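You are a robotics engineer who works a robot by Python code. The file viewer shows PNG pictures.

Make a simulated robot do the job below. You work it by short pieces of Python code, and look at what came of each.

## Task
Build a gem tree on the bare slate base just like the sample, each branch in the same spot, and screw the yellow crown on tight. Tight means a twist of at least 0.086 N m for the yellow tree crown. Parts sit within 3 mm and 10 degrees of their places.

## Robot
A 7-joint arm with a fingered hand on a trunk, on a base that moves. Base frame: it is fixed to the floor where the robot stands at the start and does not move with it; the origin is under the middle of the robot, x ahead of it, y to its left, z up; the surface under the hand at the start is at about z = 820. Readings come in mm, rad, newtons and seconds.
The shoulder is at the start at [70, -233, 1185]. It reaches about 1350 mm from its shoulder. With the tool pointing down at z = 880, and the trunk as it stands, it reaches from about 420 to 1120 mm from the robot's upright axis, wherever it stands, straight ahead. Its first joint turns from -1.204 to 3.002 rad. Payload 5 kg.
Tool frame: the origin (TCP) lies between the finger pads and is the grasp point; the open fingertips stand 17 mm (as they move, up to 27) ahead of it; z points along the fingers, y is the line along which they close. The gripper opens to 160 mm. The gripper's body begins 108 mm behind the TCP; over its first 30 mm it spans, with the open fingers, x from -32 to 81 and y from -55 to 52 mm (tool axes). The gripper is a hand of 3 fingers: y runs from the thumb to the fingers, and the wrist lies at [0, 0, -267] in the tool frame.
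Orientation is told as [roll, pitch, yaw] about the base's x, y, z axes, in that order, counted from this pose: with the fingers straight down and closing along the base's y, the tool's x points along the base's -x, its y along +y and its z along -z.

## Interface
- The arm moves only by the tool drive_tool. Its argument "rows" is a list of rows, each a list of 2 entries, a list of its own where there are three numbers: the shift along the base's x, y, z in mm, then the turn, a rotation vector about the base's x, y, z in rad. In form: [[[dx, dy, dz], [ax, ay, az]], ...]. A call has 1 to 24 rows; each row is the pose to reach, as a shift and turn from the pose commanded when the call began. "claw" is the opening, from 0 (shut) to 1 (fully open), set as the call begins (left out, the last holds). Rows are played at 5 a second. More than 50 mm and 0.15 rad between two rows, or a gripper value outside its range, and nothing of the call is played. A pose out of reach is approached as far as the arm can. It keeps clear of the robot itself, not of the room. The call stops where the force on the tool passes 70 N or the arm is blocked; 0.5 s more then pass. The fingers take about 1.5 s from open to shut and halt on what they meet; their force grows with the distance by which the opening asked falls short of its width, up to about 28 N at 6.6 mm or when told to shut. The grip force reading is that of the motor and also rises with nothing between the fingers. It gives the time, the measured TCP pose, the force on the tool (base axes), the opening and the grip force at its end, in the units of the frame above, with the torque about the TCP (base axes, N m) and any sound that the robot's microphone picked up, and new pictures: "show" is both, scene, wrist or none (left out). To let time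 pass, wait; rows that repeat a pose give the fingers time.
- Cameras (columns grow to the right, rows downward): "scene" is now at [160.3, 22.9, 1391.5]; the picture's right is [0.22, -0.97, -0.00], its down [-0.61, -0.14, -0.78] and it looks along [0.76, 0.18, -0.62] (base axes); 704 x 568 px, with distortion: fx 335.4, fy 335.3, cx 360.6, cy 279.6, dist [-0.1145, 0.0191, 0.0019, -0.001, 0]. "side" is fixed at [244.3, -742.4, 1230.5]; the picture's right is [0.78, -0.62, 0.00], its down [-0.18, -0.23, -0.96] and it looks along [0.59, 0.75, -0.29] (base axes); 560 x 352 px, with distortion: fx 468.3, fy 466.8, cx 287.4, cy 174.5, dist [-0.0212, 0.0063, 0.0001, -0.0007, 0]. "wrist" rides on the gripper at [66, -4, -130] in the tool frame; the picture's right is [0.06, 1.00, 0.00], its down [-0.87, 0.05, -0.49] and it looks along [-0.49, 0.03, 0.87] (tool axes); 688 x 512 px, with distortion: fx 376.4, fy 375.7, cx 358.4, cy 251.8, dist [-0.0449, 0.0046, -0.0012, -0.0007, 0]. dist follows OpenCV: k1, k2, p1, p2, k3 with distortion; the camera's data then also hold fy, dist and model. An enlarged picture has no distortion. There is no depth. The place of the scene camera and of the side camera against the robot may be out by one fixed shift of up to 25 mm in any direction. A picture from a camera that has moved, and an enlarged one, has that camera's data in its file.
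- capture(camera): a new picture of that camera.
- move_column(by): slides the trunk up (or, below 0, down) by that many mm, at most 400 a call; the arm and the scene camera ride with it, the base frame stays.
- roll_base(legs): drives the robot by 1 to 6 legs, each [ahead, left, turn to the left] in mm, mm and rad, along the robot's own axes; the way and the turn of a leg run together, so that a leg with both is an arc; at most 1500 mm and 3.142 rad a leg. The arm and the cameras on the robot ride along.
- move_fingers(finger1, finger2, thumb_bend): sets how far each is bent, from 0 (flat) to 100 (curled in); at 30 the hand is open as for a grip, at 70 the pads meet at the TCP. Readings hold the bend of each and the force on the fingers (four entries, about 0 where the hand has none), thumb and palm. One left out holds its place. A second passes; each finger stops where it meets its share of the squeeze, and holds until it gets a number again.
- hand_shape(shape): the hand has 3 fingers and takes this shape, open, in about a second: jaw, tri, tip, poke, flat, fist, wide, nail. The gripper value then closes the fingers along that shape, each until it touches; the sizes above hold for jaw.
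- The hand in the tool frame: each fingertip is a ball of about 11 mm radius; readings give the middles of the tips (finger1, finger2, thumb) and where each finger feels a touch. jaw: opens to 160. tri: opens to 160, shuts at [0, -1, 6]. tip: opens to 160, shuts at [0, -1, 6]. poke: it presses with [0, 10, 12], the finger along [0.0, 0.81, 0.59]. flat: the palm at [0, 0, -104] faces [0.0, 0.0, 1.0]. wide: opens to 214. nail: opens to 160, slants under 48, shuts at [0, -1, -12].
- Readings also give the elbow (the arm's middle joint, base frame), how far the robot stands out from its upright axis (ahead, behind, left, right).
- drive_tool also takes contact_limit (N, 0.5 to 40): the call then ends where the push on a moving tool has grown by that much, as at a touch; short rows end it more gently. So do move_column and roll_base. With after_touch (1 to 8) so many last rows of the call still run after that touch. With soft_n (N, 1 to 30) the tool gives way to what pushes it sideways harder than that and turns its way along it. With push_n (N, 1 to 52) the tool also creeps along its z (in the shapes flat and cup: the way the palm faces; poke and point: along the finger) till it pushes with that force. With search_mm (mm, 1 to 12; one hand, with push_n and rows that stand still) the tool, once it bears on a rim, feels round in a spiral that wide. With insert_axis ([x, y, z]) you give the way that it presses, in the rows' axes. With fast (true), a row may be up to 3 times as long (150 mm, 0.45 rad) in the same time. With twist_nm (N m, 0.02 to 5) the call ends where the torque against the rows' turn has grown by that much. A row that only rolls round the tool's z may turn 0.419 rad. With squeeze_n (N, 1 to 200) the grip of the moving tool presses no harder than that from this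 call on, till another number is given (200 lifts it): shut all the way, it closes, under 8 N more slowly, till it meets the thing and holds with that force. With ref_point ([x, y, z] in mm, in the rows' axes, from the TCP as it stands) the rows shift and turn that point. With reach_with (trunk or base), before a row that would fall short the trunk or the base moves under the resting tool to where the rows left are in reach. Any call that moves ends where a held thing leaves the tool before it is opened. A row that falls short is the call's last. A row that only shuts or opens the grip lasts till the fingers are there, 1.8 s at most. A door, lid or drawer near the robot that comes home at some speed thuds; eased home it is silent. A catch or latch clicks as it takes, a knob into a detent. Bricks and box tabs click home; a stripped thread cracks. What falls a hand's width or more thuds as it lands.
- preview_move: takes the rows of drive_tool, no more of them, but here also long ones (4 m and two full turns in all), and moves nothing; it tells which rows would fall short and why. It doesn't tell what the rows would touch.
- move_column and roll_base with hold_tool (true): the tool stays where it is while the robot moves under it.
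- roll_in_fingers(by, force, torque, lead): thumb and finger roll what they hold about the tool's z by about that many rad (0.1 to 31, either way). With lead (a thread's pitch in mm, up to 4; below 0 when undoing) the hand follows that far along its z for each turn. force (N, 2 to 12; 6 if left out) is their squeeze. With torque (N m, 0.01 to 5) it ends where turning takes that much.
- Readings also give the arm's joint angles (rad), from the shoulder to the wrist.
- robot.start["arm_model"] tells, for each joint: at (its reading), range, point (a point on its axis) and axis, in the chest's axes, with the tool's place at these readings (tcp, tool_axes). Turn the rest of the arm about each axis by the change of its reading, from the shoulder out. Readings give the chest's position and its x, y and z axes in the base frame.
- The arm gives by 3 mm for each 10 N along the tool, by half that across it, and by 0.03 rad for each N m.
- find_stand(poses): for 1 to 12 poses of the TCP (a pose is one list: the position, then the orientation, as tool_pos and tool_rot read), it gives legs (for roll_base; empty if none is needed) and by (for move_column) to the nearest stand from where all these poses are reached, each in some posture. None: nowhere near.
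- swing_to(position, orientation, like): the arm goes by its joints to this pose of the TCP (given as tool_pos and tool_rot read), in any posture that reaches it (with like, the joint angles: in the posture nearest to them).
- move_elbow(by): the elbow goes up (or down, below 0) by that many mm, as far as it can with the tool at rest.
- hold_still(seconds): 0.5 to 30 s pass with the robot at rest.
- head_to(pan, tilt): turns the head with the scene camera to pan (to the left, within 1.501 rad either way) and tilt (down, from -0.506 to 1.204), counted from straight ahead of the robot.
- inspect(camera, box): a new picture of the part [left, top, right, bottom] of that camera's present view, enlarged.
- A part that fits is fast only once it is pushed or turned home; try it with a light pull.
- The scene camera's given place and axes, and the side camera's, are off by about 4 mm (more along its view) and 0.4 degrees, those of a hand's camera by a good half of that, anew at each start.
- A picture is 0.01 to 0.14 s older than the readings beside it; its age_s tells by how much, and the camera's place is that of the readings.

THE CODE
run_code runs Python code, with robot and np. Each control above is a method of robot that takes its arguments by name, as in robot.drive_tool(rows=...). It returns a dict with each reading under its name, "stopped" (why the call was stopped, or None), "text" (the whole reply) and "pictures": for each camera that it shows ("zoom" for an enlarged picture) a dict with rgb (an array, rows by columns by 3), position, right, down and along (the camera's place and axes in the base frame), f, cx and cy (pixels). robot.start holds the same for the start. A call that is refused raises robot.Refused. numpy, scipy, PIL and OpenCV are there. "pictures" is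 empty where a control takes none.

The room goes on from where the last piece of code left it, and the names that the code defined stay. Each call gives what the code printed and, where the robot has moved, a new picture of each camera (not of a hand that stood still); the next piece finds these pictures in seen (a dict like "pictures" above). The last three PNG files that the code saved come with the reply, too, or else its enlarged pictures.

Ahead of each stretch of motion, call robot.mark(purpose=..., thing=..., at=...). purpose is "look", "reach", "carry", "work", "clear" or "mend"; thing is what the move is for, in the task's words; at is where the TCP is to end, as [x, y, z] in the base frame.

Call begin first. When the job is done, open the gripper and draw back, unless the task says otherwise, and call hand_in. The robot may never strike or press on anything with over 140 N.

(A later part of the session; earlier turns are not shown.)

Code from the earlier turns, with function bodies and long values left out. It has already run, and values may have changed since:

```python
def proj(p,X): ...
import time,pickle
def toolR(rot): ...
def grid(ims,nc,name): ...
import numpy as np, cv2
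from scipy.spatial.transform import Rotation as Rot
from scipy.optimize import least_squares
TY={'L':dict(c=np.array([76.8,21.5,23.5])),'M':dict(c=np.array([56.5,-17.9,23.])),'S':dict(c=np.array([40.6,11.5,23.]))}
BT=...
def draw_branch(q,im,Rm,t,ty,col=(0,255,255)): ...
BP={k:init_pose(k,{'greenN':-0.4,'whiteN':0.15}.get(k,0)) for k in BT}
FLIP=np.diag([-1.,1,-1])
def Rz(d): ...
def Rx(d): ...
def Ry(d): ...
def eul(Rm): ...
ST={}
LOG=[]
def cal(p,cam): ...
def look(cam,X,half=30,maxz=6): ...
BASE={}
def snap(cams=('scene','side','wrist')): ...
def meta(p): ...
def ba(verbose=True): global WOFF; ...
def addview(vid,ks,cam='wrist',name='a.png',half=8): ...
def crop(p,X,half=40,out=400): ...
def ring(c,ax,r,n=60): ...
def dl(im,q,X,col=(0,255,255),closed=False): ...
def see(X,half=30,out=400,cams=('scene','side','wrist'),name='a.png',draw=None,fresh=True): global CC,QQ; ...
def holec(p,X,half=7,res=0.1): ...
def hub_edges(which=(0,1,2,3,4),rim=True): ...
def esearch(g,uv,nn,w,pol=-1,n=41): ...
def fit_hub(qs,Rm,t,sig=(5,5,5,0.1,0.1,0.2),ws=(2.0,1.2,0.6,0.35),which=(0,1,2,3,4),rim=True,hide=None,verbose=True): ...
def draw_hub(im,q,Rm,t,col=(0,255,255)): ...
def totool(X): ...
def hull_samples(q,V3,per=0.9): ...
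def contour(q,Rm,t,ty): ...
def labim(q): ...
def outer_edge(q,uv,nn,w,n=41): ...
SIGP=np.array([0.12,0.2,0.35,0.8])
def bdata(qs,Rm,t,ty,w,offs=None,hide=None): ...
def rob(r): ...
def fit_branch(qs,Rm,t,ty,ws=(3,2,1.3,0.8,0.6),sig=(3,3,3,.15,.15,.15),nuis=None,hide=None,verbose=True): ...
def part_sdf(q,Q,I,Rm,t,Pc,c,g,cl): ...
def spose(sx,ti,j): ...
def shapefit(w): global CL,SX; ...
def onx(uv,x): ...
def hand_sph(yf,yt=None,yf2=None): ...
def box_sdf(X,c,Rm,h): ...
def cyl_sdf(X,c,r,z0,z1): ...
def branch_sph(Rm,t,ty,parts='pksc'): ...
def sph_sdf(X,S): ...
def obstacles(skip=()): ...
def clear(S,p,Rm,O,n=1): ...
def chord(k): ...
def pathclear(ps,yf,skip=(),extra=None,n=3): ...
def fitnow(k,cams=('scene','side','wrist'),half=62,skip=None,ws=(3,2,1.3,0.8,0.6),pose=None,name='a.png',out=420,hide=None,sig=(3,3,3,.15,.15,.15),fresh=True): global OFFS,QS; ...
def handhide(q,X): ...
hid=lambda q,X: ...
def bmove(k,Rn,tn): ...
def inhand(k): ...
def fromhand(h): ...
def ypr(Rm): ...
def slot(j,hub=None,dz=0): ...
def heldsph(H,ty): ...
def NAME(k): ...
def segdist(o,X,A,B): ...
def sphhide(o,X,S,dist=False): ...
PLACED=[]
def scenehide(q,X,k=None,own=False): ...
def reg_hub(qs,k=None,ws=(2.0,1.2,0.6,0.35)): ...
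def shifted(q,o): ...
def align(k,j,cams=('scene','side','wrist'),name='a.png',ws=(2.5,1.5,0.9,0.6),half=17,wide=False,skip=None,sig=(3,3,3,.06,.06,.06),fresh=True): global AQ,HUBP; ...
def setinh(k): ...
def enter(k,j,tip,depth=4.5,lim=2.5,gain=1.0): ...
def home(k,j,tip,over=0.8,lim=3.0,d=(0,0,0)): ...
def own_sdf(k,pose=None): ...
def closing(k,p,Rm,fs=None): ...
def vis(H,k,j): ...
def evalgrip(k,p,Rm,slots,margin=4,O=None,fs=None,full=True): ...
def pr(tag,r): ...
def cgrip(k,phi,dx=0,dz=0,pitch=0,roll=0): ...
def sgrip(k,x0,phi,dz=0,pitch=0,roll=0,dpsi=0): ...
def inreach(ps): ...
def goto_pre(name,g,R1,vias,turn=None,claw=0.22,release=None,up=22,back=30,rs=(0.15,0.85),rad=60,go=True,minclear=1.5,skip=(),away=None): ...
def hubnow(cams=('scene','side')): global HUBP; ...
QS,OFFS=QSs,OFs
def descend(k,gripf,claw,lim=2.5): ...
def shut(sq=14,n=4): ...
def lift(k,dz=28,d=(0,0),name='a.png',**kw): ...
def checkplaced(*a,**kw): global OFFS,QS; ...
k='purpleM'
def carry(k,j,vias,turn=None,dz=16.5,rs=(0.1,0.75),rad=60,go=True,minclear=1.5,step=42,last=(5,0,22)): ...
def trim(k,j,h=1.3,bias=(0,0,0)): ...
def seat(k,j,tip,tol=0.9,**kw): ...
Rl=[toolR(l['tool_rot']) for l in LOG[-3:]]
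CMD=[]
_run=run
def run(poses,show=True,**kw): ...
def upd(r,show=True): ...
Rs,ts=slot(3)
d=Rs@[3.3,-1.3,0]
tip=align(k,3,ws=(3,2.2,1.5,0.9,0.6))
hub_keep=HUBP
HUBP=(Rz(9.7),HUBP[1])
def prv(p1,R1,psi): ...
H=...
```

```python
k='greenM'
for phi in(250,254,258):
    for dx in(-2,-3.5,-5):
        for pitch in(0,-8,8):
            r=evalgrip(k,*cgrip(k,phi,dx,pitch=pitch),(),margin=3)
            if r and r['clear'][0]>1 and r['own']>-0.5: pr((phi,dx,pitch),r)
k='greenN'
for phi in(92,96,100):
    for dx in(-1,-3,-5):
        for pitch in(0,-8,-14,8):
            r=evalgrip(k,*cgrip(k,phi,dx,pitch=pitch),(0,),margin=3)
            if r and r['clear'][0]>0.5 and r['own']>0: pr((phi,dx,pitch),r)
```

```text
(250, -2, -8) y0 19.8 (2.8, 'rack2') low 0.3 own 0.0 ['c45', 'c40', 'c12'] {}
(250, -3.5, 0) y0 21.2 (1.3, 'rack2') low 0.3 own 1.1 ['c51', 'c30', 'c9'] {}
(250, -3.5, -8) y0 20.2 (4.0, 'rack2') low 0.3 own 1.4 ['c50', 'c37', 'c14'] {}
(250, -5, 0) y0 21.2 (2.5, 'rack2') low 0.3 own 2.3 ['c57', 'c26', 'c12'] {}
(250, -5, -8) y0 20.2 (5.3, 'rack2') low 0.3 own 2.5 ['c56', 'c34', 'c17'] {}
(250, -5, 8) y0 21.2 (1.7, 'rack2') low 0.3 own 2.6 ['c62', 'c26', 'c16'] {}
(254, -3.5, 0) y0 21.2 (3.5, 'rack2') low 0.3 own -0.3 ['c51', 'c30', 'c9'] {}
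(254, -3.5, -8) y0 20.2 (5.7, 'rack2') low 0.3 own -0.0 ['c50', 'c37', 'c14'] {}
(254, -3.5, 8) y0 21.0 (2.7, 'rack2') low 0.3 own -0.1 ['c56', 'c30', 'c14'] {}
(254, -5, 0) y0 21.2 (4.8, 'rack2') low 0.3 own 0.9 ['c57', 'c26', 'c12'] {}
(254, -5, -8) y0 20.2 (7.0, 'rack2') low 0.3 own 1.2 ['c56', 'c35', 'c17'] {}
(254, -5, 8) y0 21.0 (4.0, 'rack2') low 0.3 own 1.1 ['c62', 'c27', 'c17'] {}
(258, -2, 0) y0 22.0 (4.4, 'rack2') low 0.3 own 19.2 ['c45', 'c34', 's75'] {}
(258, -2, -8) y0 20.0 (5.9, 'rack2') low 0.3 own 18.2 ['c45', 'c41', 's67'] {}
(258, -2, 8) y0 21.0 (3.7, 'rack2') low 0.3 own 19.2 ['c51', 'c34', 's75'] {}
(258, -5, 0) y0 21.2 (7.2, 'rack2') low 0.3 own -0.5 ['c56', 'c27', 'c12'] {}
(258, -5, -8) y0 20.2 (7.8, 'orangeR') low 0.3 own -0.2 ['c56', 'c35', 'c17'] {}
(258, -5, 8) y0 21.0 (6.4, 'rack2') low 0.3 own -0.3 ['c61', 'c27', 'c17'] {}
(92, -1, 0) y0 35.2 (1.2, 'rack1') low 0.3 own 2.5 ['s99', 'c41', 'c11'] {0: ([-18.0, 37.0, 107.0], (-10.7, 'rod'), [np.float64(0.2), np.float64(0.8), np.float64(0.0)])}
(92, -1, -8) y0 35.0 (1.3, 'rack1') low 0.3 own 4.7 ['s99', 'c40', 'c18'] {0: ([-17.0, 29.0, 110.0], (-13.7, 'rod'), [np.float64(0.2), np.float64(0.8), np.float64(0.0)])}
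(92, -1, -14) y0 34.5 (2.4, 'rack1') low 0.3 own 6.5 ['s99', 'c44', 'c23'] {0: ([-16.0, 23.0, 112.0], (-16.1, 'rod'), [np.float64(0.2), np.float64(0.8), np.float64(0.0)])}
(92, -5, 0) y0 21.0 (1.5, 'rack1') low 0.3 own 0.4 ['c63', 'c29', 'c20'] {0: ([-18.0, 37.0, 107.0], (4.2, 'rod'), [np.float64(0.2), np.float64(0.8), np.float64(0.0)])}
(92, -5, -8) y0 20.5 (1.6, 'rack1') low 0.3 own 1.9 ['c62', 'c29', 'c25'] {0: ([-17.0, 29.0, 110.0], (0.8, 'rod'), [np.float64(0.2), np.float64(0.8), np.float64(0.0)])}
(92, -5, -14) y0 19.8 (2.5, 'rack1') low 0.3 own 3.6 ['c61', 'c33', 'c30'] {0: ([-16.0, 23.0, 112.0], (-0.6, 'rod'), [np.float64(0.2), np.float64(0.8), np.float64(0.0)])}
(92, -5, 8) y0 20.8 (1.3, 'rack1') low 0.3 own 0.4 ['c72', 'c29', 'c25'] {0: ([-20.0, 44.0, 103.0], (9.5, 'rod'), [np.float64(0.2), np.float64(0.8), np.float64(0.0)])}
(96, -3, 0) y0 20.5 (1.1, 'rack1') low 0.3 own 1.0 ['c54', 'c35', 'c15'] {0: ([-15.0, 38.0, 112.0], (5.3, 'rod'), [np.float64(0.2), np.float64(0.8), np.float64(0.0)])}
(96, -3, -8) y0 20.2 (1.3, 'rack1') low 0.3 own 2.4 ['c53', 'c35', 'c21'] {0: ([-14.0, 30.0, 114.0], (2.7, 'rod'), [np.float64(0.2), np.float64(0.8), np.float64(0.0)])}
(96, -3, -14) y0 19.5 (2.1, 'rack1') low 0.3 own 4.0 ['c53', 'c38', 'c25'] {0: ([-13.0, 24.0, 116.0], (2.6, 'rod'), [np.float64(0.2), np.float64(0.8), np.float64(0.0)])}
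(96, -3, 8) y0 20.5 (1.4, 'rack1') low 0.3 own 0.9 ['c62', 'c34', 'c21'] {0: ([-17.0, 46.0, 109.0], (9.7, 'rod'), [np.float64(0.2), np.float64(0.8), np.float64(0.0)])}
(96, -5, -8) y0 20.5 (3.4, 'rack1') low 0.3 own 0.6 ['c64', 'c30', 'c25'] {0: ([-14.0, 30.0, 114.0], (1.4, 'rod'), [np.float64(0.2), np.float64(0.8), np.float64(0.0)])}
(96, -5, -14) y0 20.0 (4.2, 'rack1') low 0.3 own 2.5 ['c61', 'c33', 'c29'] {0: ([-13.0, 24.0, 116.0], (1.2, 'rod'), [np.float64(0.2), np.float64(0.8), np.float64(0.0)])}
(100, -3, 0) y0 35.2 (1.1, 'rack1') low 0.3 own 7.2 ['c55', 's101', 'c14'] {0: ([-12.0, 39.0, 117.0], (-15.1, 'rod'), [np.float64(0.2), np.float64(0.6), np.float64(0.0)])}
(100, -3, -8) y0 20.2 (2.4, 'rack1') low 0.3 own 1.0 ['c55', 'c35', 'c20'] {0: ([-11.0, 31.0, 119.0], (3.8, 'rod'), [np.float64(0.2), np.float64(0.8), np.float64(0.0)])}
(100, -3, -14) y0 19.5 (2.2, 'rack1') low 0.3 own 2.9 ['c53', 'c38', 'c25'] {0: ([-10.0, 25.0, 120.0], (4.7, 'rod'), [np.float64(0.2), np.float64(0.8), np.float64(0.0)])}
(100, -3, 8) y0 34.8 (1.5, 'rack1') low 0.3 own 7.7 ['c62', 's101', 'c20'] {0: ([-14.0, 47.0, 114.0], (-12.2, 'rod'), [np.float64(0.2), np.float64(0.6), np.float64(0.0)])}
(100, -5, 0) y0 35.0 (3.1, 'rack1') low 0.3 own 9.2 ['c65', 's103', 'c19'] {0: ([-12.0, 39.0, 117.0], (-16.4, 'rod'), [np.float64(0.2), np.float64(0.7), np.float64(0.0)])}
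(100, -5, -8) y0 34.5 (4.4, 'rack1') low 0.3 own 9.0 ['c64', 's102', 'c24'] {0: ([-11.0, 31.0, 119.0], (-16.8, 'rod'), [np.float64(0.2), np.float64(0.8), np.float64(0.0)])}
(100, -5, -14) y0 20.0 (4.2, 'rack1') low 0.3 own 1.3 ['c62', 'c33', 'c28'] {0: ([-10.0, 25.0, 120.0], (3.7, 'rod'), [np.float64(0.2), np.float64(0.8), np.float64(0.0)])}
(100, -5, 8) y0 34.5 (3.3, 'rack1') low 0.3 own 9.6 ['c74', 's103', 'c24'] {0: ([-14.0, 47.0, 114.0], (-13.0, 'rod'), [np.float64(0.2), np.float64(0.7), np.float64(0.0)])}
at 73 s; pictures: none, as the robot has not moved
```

```python
HUBP=hub_keep
k='greenM';GR=dict(phi=250,dx=-3.7,pitch=-6)
r=evalgrip(k,*cgrip(k,**GR),());g,R1=r['p'],r['R']
if goto_pre(NAME(k),g,R1,[[640,-10,1005]],turn=-158,release='purple branch',away=ST['p']+[0,0,38],rs=(0.2,0.9),minclear=0.5):
    BP[k]=fitnow(k);addview('w8',['r2h1','r2h2','r2h3','r1h2','r1h3','r1h4'],name=None);checkplaced('purpleM',3)
```

```text
25 [ 0.  -6.  -1.7] [ 650.4 -102.8  852. ]
clear [((5.3, 0), 'purpleM'), ((12.8, 24), 'rack2'), ((13.8, 24), 'greenM'), ((19.2, 24), 'orangeR'), ((32.9, 24), 'greenN')]
t 80.0  p [650.3, -104.0, 872.8] rpy [ 0.2 -6.  -1.4] F [0.4, -0.8, 0.1] open 34.0 ff [0.1 0.1 0.  0.1] {}
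  track err [-0.1 -1.2 -1.2] [ 0.17 -0.02  0.26] dq [-262, 643, 135, 263, -15, -468, 2531]
 t [ 680.88 -179.16  844.67] ypr [92.1 17.5 -1.3] sd [0.12 0.13 0.11] [0.26 0.6  0.2 ] offs [[0.15, -0.02, 0.15], [0.36, 0.26, 0.08]] inl [[23, 7, 7, 54], [40, 22, 64, 43], [0, 0, 4, 68]]
r2h1 failed None
r2h2 [0.74 0.38] 32.4; r2h3 failed None
r1h2 not in view
r1h3 not in view
r1h4 [ 0.09 -0.35] 31.3; 
hub ypr [9.8 0.1 0.2] offs [[0.11, -0.31, 0.02], [0.28, -0.15, -0.1]] inl [(90, 91), (73, 74)]
hub ypr [9.8 0.1 0.3] offs [[0.12, -0.3, 0.03], [0.29, -0.15, -0.09]] inl [(91, 91), (72, 74)]
 t [590.87 123.68 911.27] ypr [-80.4   3.   -0.8] sd [0.15 0.19 0.19] [0.54 0.96 0.36] offs [[0.07, -0.03, 0.05]] inl [[0, 22, 65, 67], [0, 10, 55, 29]]
 seated purpleM shoulder [ 0.71 -0.15  0.34] ypr [-0.2  2.7 -0.7] cluster off [ 1.7 -0.2 -3.5]
at 80 s; pictures: scene, wrist, side, a.png, b.png
```

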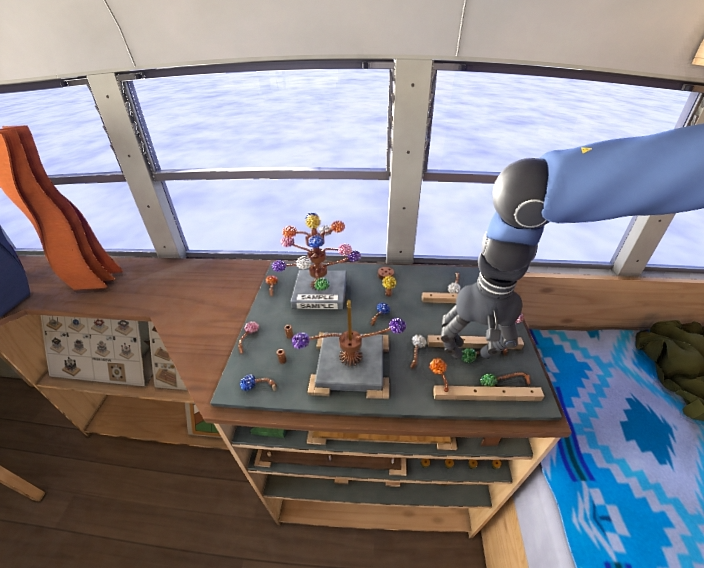

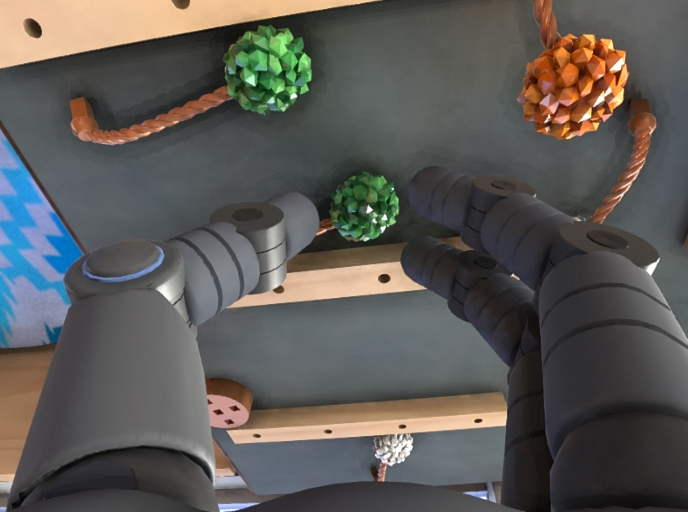

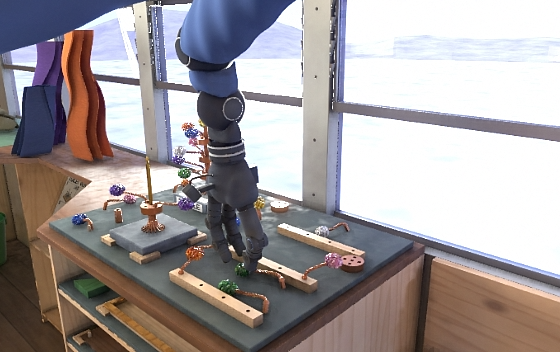

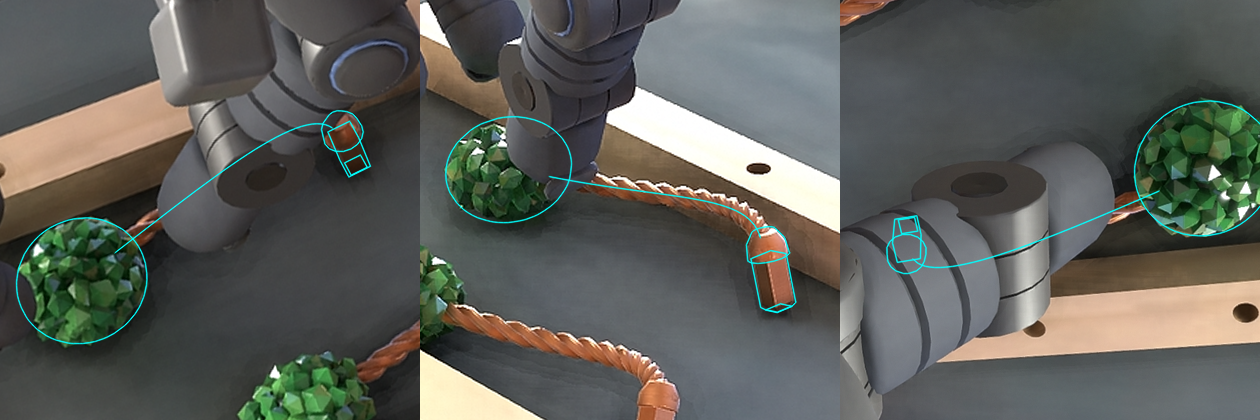

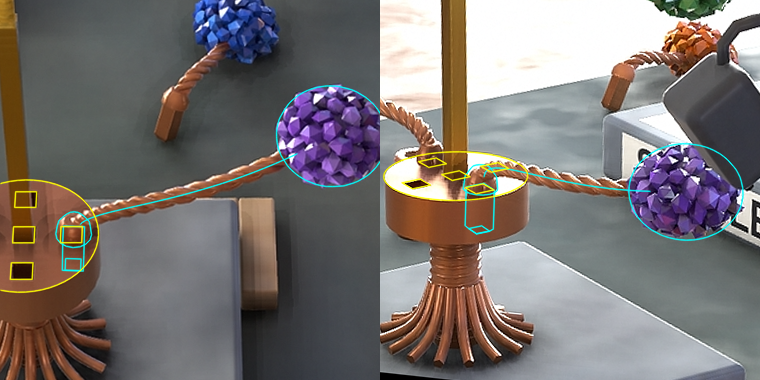

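```python
k='greenM'
r=descend(k,lambda:cgrip(k,**GR),0.18)
print('z',ST['p'][2],r.get('touch'))
if ST['p'][2]<854.5:
    r=shut();print(r.get('touch'),r['fingertips']);lift(k,dz=32,d=(-4,0))
```

```text
grip y0 20.5 (3.3, 'rack2') low 0.3 own 1.4 ['c51', 'c34', 'c13'] {}
shift [  0.91   1.4  -20.68]
t 81.4  p [650.4, -102.2, 853.2] rpy [ 0.2 -6.  -1.4] F [1.2, 0.7, 0.6] open 27.7 ff [0.7 0.  0.2 0. ] {}
  track err [-0.8  0.4  1.1] [ 0.17 -0.02  0.13] dq [-24, -9, -19, -5, 19, -33, 0]
z 853.2 [[21.5, 23.3, 19.4], None, None]
t 82.9  p [651.1, -101.1, 852.5] rpy [ 0.2 -6.  -1.4] F [-0.1, -0.2, 2.4] open 17.4 ff [2.8 4.9 7.7 0.1] {}
  track err [ 0.7  1.1 -0.7] [0. 0. 0.] dq [0, -2, 0, -1, 0, 0, 0]
[[8.7, 7.1, 10.4], [-11.4, 14.0, 8.0], [-2.2, -12.7, 5.6]] [[14.9, 10.9, 4.7], [-14.9, 22.2, 6.3], [-0.4, -20.8, 4.3]]
t 84.1  p [646.2, -102.3, 884.1] rpy [ 0.2 -6.3 -1.3] F [-0.7, 0.4, -0.1] open 16.9 ff [2.1 5.5 6.9 0. ] {}
  track err [-0.9 -1.2 -0.4] [-0.01 -0.29  0.11] dq [38, 14, 31, 17, -28, 45, 9]
 t [ 679.73 -177.25  875.87] ypr [93.4 18.5  2. ] sd [0.18 0.19 0.16] [0.49 1.16 0.39] offs [[-0.01, 0.0, -0.01], [1.21, 0.29, 0.87]] inl [[2, 0, 4, 24], [14, 4, 23, 15], [0, 0, 5, 27]]
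in hand [95.4 17.2  5. ] [-30.7 -77.3  10.9] -> [96.8 18.1  8.6] [-34.1 -74.2  11.8]
at 84 s; pictures: scene, wrist, side, a.png
```

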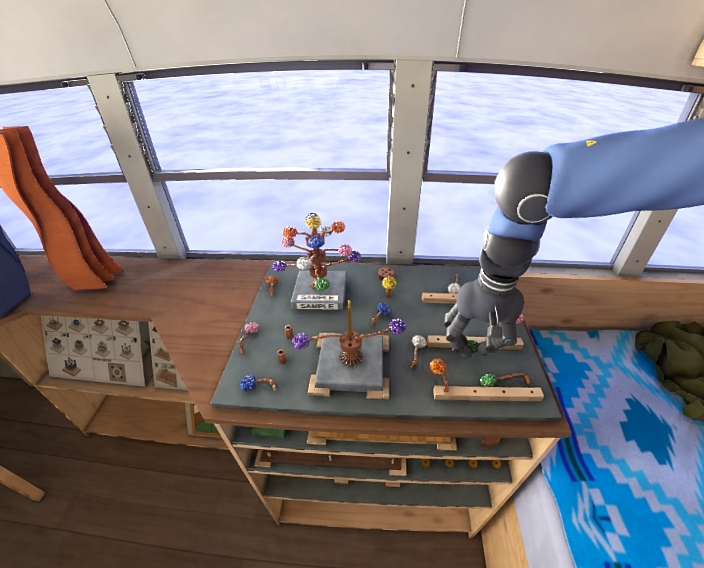

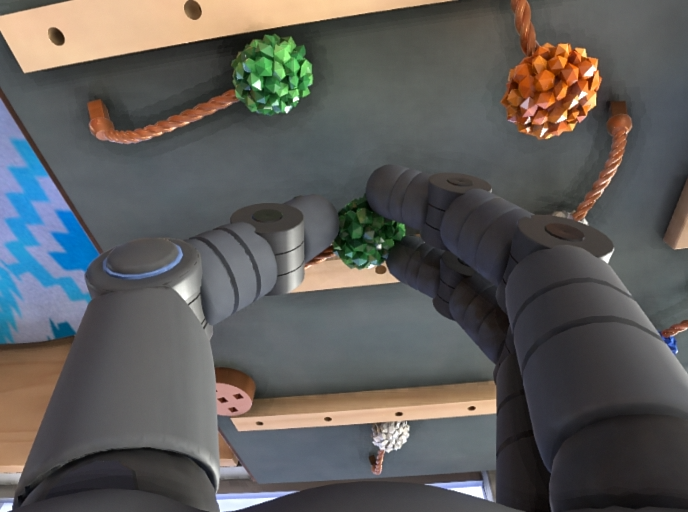

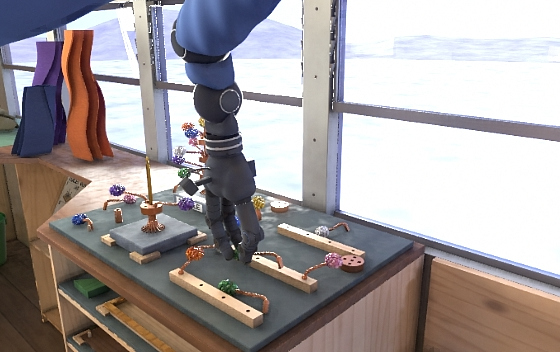

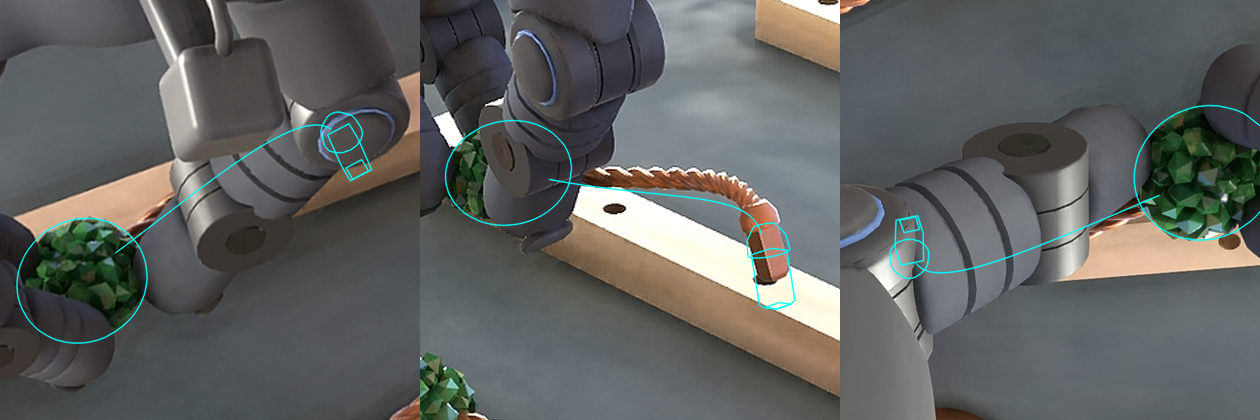

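```python
lib14=r'''
def bscore(qs,Rm,t,ty,hide,offs=None,w=0.9):
    s=0
    for j,(q,P,u,n,I,sc) in enumerate(bdata(qs,Rm,t,ty,w,offs,hide)):
        if len(P):
            r=((proj(q,P@Rm.T+t+(0 if offs is None else offs[j]))-u)*n).sum(1)/sc;s+=(np.exp(-0.5*(r/(1.6*SIGP[I]))**2)*np.array([1.5,1.5,1,0.6])[I]).sum()
    return s
def multistart(qs,Rm,t,ty,hide,span=5.0,nuis=None,pivot=None):
    c=(Rm@TY[ty]['c']+t) if pivot is None else pivot;ax=(t-c)/np.linalg.norm(t-c);a=np.cross(ax,[0,0,1]);a/=np.linalg.norm(a);b=np.cross(ax,a);best=[]
    for i in(-2,-1,0,1,2):
        for j in(-2,-1,0,1,2):
            if abs(i)+abs(j)>3: continue
            dR=Rot.from_rotvec(np.radians(span*0.8)*(i*a+j*b)).as_matrix()
            R2,t2,of=fit_branch(qs,dR@Rm,c+dR@(t-c),ty,ws=(3,1.8,1.0),hide=hide,verbose=False,nuis=nuis,sig=(4,4,4,.2,.2,.2));best.append((bscore(qs,R2,t2,ty,hide,of),R2,t2))
    best.sort(key=lambda x:-x[0]);print(' multistart',[round(b[0]) for b in best[:6]]);return best[0][1],best[0][2]
def refit(k,span=5.0,**kw):
    Rm,t=multistart(QS,*BP[k],BT[k],handhide,span,nuis=[0.8 if q['cam']=='wrist' else 0 for q in QS])
    BP[k]=fitnow(k,pose=(Rm,t),ws=(1.5,1.0,0.7,0.6),fresh=False,**kw);setinh(k);H2=inhand(k);print('in hand',ypr(FLIP@H2[0]).round(1),H2[1].round(1),'cluster',(H2[0]@TY[BT[k]]['c']+H2[1]).round(1))
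'''
open('lib14.py','w').write(lib14);exec(lib14)
t0=time.time();refit(k);print(time.time()-t0)
```

```text
multistart [168, 167, 163, 159, 104, 99]
 t [ 677.42 -176.97  883.33] ypr [90.3 21.9 -4.5] sd [0.39 0.5  0.34] [0.37 0.7  0.47] offs [[-0.05, -0.01, -0.05], [1.0, 0.15, 0.57]] inl [[0, 0, 3, 24], [30, 22, 64, 17], [0, 0, 3, 28]]
in hand [94.1 21.7  2.3] [-32.6 -73.9   4.2] cluster [-5.6  2.5 10.8]
13.54329514503479
at 84 s; pictures: a.png
```

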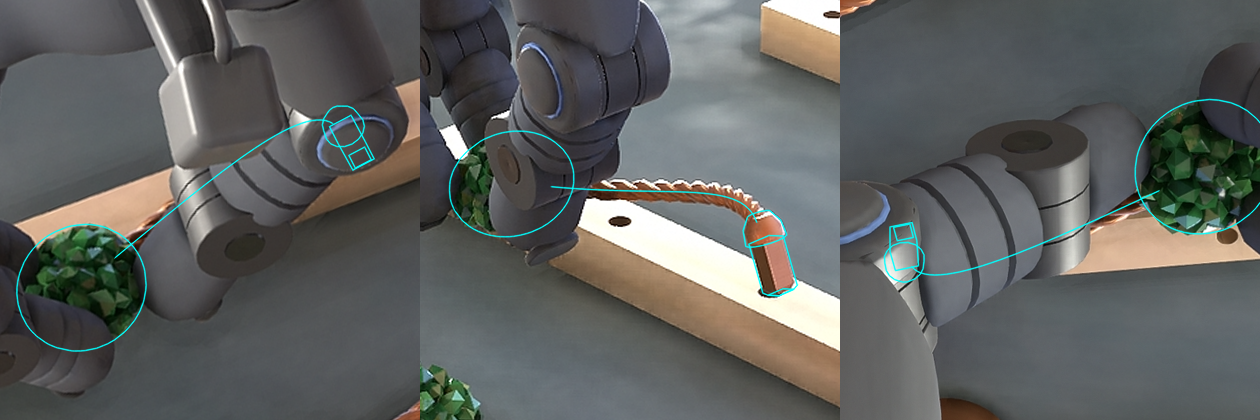

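```python
lib15=r'''
HUE={'green':(40,85),'purpl':(122,145),'blue':(100,120),'pink':(150,178),'orang':(3,20)}
CURK=[None]
def inside_ok(q,u,N,I,sc):
    if 'hsv' not in q: q['hsv']=cv2.cvtColor(cv2.GaussianBlur(q['rgb'],(0,0),0.8),cv2.COLOR_RGB2HSV)
    Hh,W=q['hsv'].shape[:2];pts=u[:,None]-N[:,None]*(np.array([0.6,1.1,1.7,2.3])[None,:,None]*sc[:,None,None])
    c=q['hsv'][pts[...,1].round().astype(int).clip(0,Hh-1),pts[...,0].round().astype(int).clip(0,W-1)].astype(int);h,s,v=c[...,0],c[...,1],c[...,2]
    cop=((h<22)|(h>172))&(s>55);k=CURK[0] or ''
    rg=[r for n,r in HUE.items() if k.startswith(n)]
    gem=((h>=rg[0][0])&(h<=rg[0][1])&(s>(45 if k.startswith('pink') else 85))) if rg else ((v>125)&(s<60))
    return np.where(I==3,gem.sum(1)>=2,cop.sum(1)>=2)
def bdata(qs,Rm,t,ty,w,offs=None,hide=None):
    dat=[]
    for j,q in enumerate(qs):
        tj=t if offs is None else t+offs[j]
        P,N,I,sc=contour(q,Rm,tj,ty);X=P@Rm.T+tj;uv=proj(q,X)
        d,ok=outer_edge(q,uv,N,np.maximum((w+np.array([0,0,0.3,1.3])[I])*sc,2.5));u=uv+N*d[:,None]
        ok&=inside_ok(q,u,N,I,sc)
        if hide is not None: ok&=~hide(q,X)
        if 'skip' in q: ok&=~np.isin(I,q['skip'])
        dat.append((q,P[ok],u[ok],N[ok],I[ok],sc[ok]))
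    return dat
def handhide(q,X):
    ft=np.array(ST['fingertips']);S,I=hand_sph(ft[0,1],-ft[2,1],ft[1,1]);Cw=S[:,:3]@ST['R'].T+ST['p'];o=np.array(q['position'])
    keep=np.linalg.norm(Cw-o,axis=1)>S[:,3]+12;return sphhide(o,X,np.c_[Cw[keep],np.maximum(S[keep,3]-np.where(I[keep]==2,2.5,1.0),1)])
_fitnow=fitnow
def fitnow(k,*a,**kw): CURK[0]=k;return _fitnow(k,*a,**kw)
_align=align
def align(k,*a,**kw): CURK[0]=k;return _align(k,*a,**kw)
'''
open('lib15.py','w').write(lib15);exec(lib15)
CURK[0]=k
refit(k)
```

```text
multistart [170, 168, 161, 159, 148, 118]
 t [ 677.36 -177.05  883.37] ypr [90.  22.1 -4.4] sd [0.43 0.55 0.38] [0.41 0.72 0.61] offs [[-0.06, -0.01, -0.06], [0.85, 0.36, 0.36]] inl [[0, 0, 5, 20], [30, 23, 65, 8], [0, 0, 5, 28]]
in hand [93.9 22.   2.4] [-32.6 -74.    4.1] cluster [-5.9  2.5 11. ]
at 84 s; pictures: a.png
```

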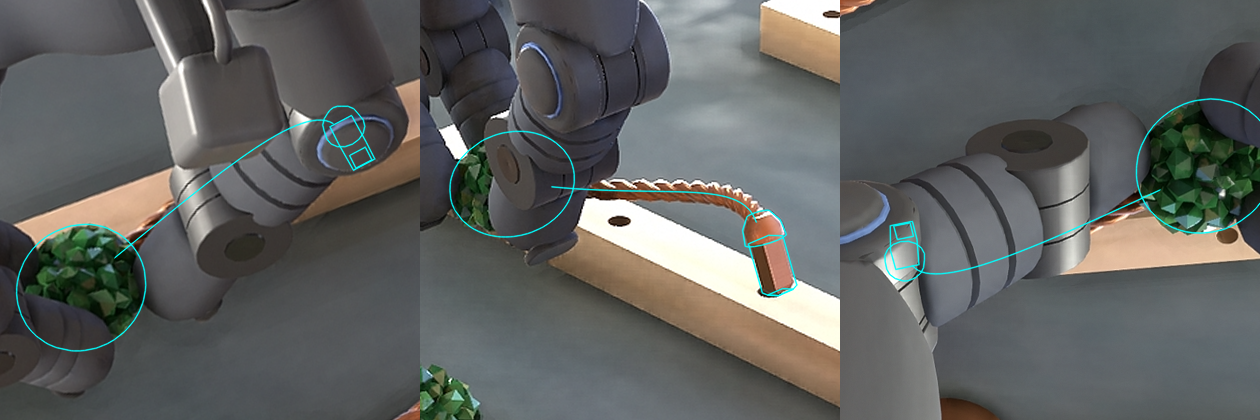

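```python
if carry(k,2,[[610,-80,945],[510,30,990]],turn=97,dz=20.5,last=(8,0,22),step=36):
    tip=align(k,2,wide=True,ws=(3.5,2.5,1.5,0.9,0.6))
```

```text
18 [22.2 -1.2 96.2] [511.8  95.4 962.6]
clear [((4.6, 17), 'rod'), ((6.9, 17), 'stack'), ((12.6, 12), 'purpleM'), ((12.9, 17), 'purpleR'), ((26.6, 0), 'orangeR')]
t 88.1  p [513.3, 96.8, 963.0] rpy [21.7 -0.8 96.1] F [-0.3, 0.0, 0.9] open 14.7 ff [ 2.5  8.5 10.4  0. ] {}
  track err [1.5 1.4 0.4] [-0.33 -0.51 -0.1 ] dq [59, -340, 112, -175, 122, 646, -1452]
hub ypr [9.7 0.1 0.3] offs [[0.09, -0.21, 0.03], [0.28, -0.14, -0.09], [1.28, -0.54, -0.3]] inl [(11, 13), (71, 75), (21, 24)]
 t [573.49 136.2  933.87] ypr [-169.9    1.     3.2] sd [0.26 0.71 0.28] [0.83 0.4  0.43] offs [] inl [[0, 0, 0, 0], [18, 11, 0, 0], [0, 0, 0, 0], [0, 0, 0, 20], [0, 0, 2, 11], [0, 0, 6, 21]]
 slip in hand: peg [0.18 1.36 1.23] turn [3.4 0.8 0.1]
 TIP (out,left,up) [0.89 0.14 9.68] shoulder [ 1.15 -0.67 22.85] ypr [0.4 1.1 3.5]
at 88 s; pictures: scene, wrist, side, a.png
```

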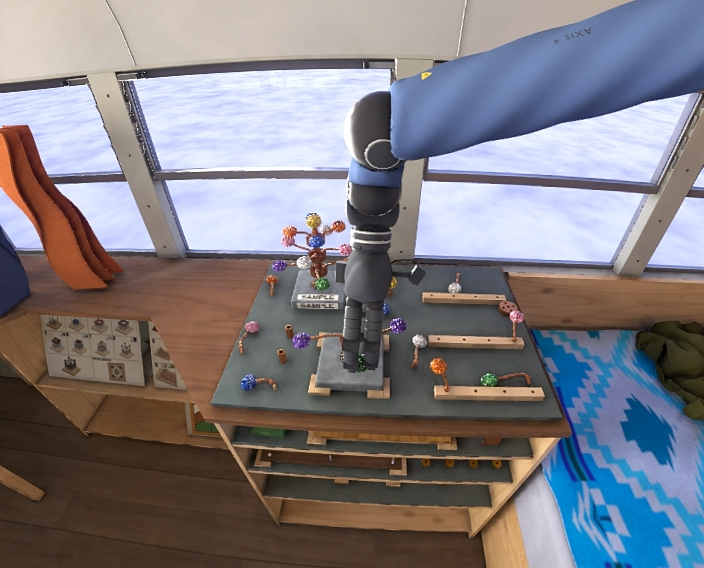

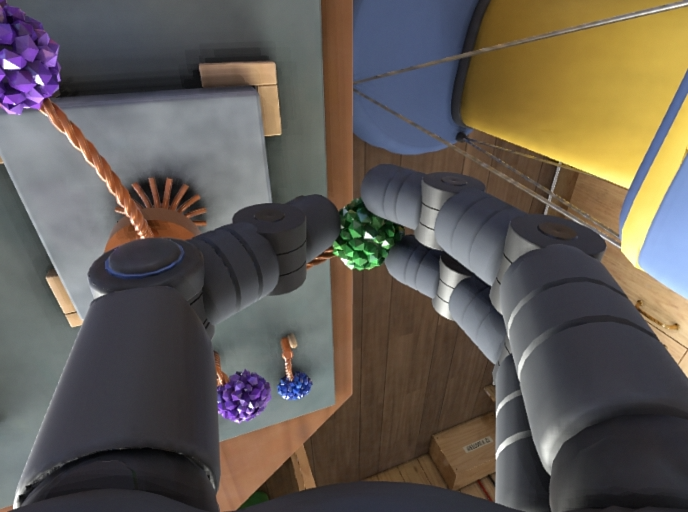

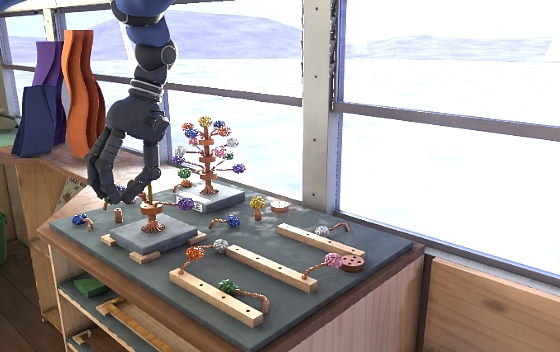

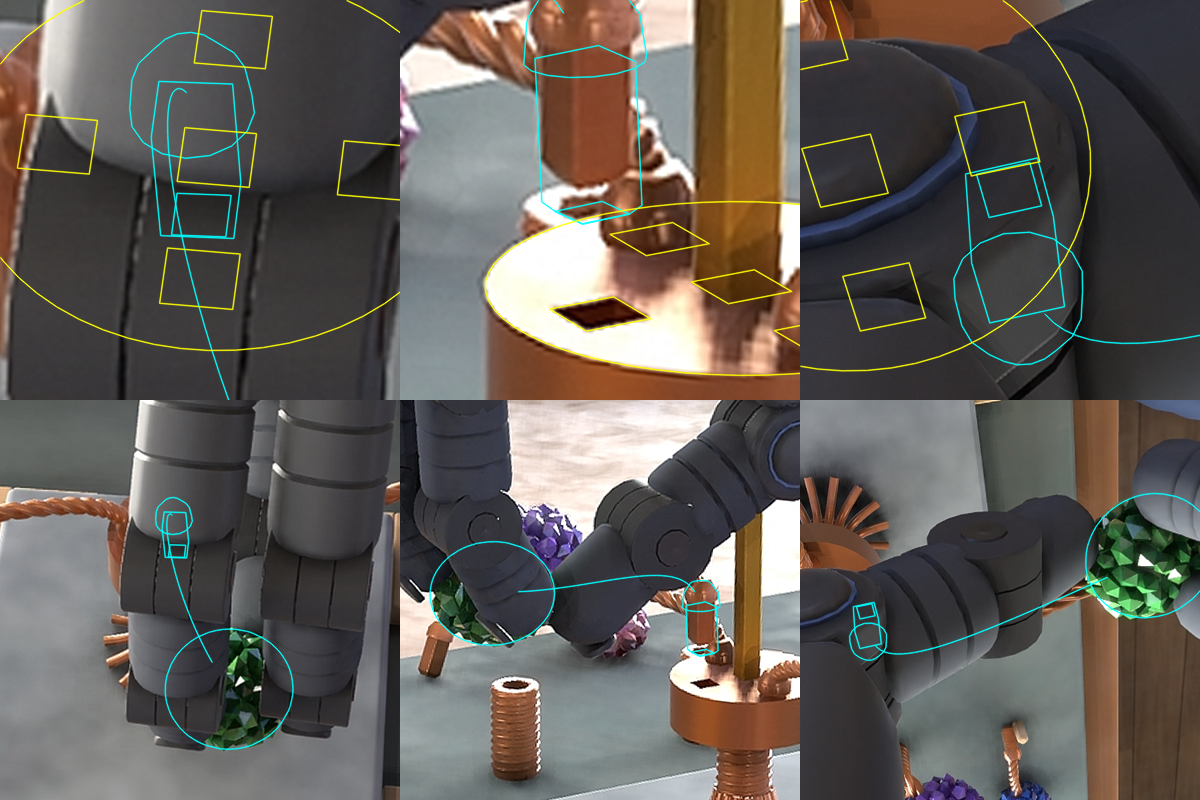

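```python
qh,qb=AQ
hid=lambda q,X:scenehide(q,X,k)
Rm,t=BP[k];c=Rm@TY['L']['c']+t
dR=Rot.from_rotvec(slot(2)[0][:,1]*np.radians(2.2)).as_matrix();Rm,t=dR@Rm,c+dR@(t-c)
Rm,t,_=fit_branch(qh+qb,Rm,t,'L',ws=(1.5,1.0,0.7,0.6),hide=hid,sig=(4,4,4,.1,.1,.1));BP[k]=(Rm,t)
Rs,ts=slot(2);print('tip',((t+Rm@[0,0,-13.2]-ts)@Rs).round(2),ypr(Rs.T@Rm).round(1),'cluster in tool',totool(Rm@TY['L']['c']+t))
ims=[]
cq=crop(qh[1],t+[0,0,-5],14,500);ims.append(cq['rgb']);im=cq['rgb'].copy();draw_branch(cq,im,Rm,t,'L');ims.append(im)
c=Rm@TY['L']['c']+t
for q in qb+[qb[2]]:
    q=shifted(look(q['cam'],c,30),cal(BASE[q['cam']],q['cam'])['position']-q['position']);cq=crop(q,c+(t-c)*0.12,30,500);im=cq['rgb'].copy()
    if len(ims)<5: draw_branch(cq,im,Rm,t,'L')
    ims.append(im)
grid(ims,3,'a.png');print(ST['fingertips'],LOG[-1].get('touch'))
```

```text
t [573.52 137.25 935.31] ypr [-168.2    2.9    5.6] sd [0.23 0.63 0.25] [0.99 0.46 0.46] offs [] inl [[0, 0, 0, 0], [18, 10, 0, 0], [0, 0, 0, 0], [0, 0, 0, 20], [0, 0, 0, 13], [0, 0, 5, 23]]
tip [ 0.22 -0.37 11.17] [2.1 3.  5.9] cluster in tool [-6.128  6.199 10.675]
[[14.7, 9.0, 5.7], [-14.2, 20.4, 6.3], [-0.4, -20.1, 4.0]] [[8.1, 5.1, 10.2], [-12.6, 14.6, 9.3], [-3.3, -11.5, 5.9]]
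at 88 s; pictures: a.png
```

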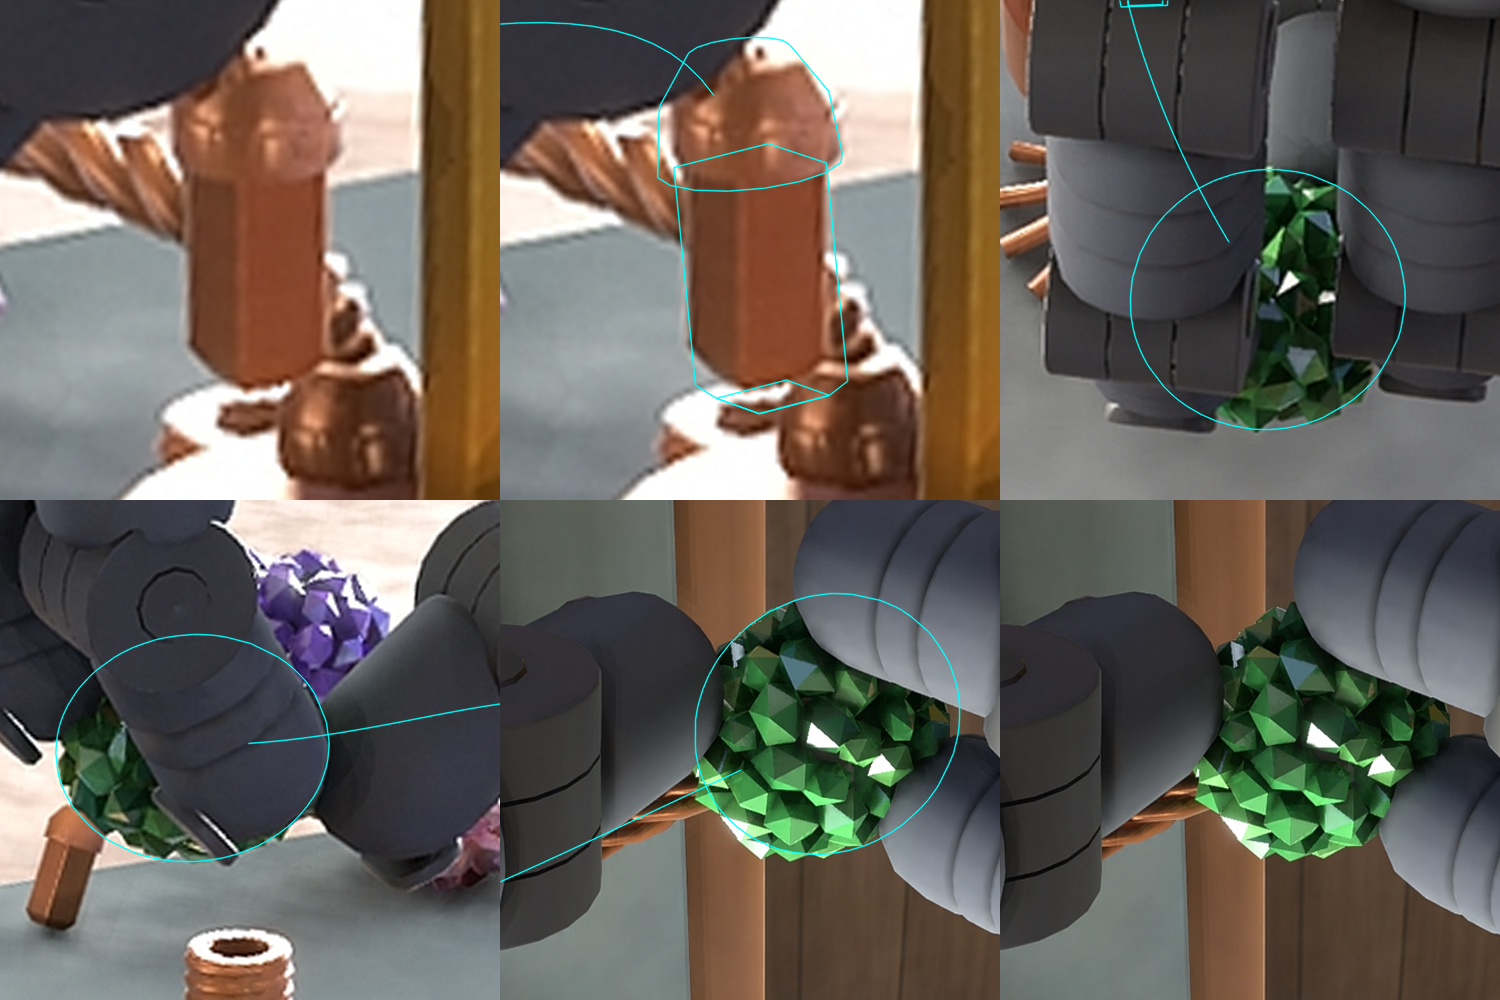

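```python
def manual(k,cqs,sh,tipuv,faces,clus,ylist=(),Lp=12.7,pose=None):
    """cqs: side crop; sh, tipuv: shoulder and tip centres; faces: (left edge, inner edge, right edge) columns; clus: [(cam,u,v,su,sv)]"""
    R0,t0=BP[k] if pose is None else pose;c=TY[BT[k]]['c']
    po=lambda x:(Rot.from_rotvec(x[3:]).as_matrix()@R0,t0+x[:3])
    def res(x):
        Rm,t=po(x);s=cqs['f']/np.linalg.norm(t-cqs['position']);a=proj(cqs,t)[0];b=proj(cqs,t+Rm@[0,0,-Lp])[0]
        r=[(a[0]-sh[0])/s/0.1,(a[1]-sh[1])/s/0.3,(b[0]-tipuv[0])/s/0.1,(b[1]-tipuv[1])/s/0.4]
        if faces:
            V=np.array([[3,3,-6],[-3,3,-6],[-3,-3,-6],[3,-3,-6]])@Rm.T+t;u=proj(cqs,V)[:,0];n=np.linalg.norm(V-cqs['position'],axis=1).argmin()
            r.append(((u[n]-u.min())/(u.max()-u.min())-(faces[1]-faces[0])/(faces[2]-faces[0]))/0.02)
        for q,u,v,su,sv in clus:
            X=Rm@c+t;s=q['f']/np.linalg.norm(X-q['position']);e=(proj(q,X)[0]-[u,v])/s;r+=[e[0]/su,e[1]/sv]
        return np.r_[r,x/[8,8,8,.2,.2,.2]]
    s=least_squares(res,np.zeros(6),x_scale=[1,1,1,.02,.02,.02]);sd=np.sqrt(np.diag(np.linalg.inv(s.jac.T@s.jac)));print('res',s.fun[:-6].round(1),'sd',sd[:3].round(2),np.degrees(sd[3:]).round(1));return po(s.x)
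Rm,t=BP[k];c=Rm@TY['L']['c']+t
cq0=crop(qh[1],t+[0,0,-5],14,500)
cqs=[crop(shifted(look(q['cam'],c,30),cal(BASE[q['cam']],q['cam'])['position']-q['position']),c+(t-c)*0.12,30,500) for q in qb]
Rm,t=manual(k,cq0,(257,168),(256,372),(187,237,327),[(cqs[0],275,299,2.0,0.6),(cqs[1],191,248,0.8,0.8),(cqs[2],322,232,0.6,0.6)])
Rs,ts=slot(2);print('tip',((t+Rm@[0,0,-13.2]-ts)@Rs).round(2),ypr(Rs.T@Rm).round(1),'cluster in tool',totool(Rm@TY['L']['c']+t))
ims=[]
for cq in [cq0]+cqs: im=cq['rgb'].copy();draw_branch(cq,im,Rm,t,'L');ims.append(cv2.resize(im,(375,375),interpolation=cv2.INTER_AREA))
grid(ims,4,'a.png');MP=(Rm,t)
```

```text
res [ 0.  -0.5 -0.   0.6 -0.  -0.9 -0.2  0.1  0.1  0.1 -0.3] sd [0.25 0.66 0.32] [1.  0.4 0.6]
tip [ 0.08 -2.41 10.88] [-0.7  1.  -1.9] cluster in tool [-7.03   5.704 11.04 ]
at 88 s; pictures: a.png
```

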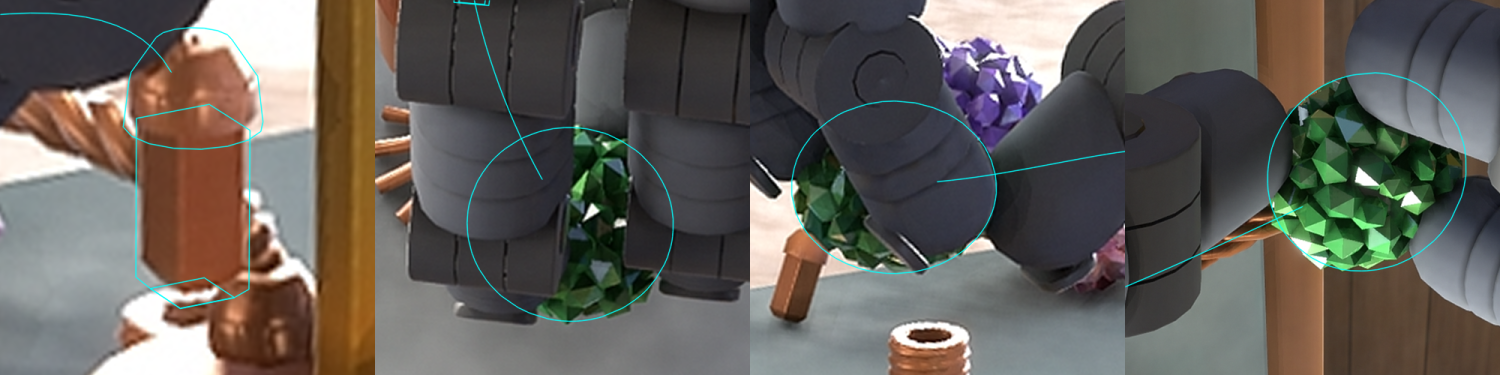

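```python
BP[k]=(MP[0],MP[1]+slot(2)[0]@[0.3,-0.6,0])
def trim(k,j,h=1.3,bias=(0,0,0)):
    Rn,tn=slot(j,dz=13.2+h);Rn=Rn@Rz(bias[0])@Ry(bias[1])@Rx(bias[2]);p1,R1=bmove(k,Rn,tn);print('move',(p1-ST['p']).round(2),np.degrees(Rot.from_matrix(R1@ST['R'].T).as_rotvec()).round(1))
    H=inhand(k);dz=max(0,BP[k][1][2]-tn[2]);robot.mark(purpose='carry',thing=NAME(k),at=(p1-[0,0,13.2+h]).round(1).tolist())
    r=run([(p1+[0,0,dz*f],R1) for f in((0.85,0.5,0.2,0) if dz>3 else (0.6,0))]);BP[k]=fromhand(H)
trim(k,2,h=1.8)
def sideview(k,j,half=14,name='a.png',cams=('side',)):
    global HUBP,SV
    snap();qh=[look(c,HUBP[1]*0.7+slot(j)[1]*0.3+[0,0,3],26) for c in cams];Rh,of=reg_hub(qh,k);HUBP=(Rh,HUBP[1]);ims=[];SV=[]
    for q,o in zip(qh,of):
        cq=crop(shifted(q,o),slot(j)[1]+[0,0,7],half,500);SV.append(cq);ims.append(cq['rgb']);im=cq['rgb'].copy();draw_branch(cq,im,*BP[k],BT[k]);draw_hub(im,cq,*HUBP,col=(255,255,0));ims.append(im)
    grid(ims,2 if len(cams)==1 else 4,name);print('hole px',[proj(cq,slot(j)[1])[0].round(1) for cq in SV])
sideview(k,2)
```

```text
move [ 1.85 -2.09 -6.94] [-2.   0.7  0.7]
t 89.3  p [513.9, 94.3, 956.7] rpy [22.8  1.  96.7] F [0.1, -0.6, -0.1] open 14.7 ff [ 2.3  8.6 10.4  0.1] {}
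  track err [-1.2 -0.4  0.6] [ 0.07  0.21 -0.17] dq [-1, -25, -19, -19, -19, 17, -20]
hub ypr [9.7 0.  0.3] offs [[0.32, -0.15, -0.07]] inl [(65, 65)]
hole px [array([249.5, 367.2])]
at 89 s; pictures: scene, wrist, side, a.png
```

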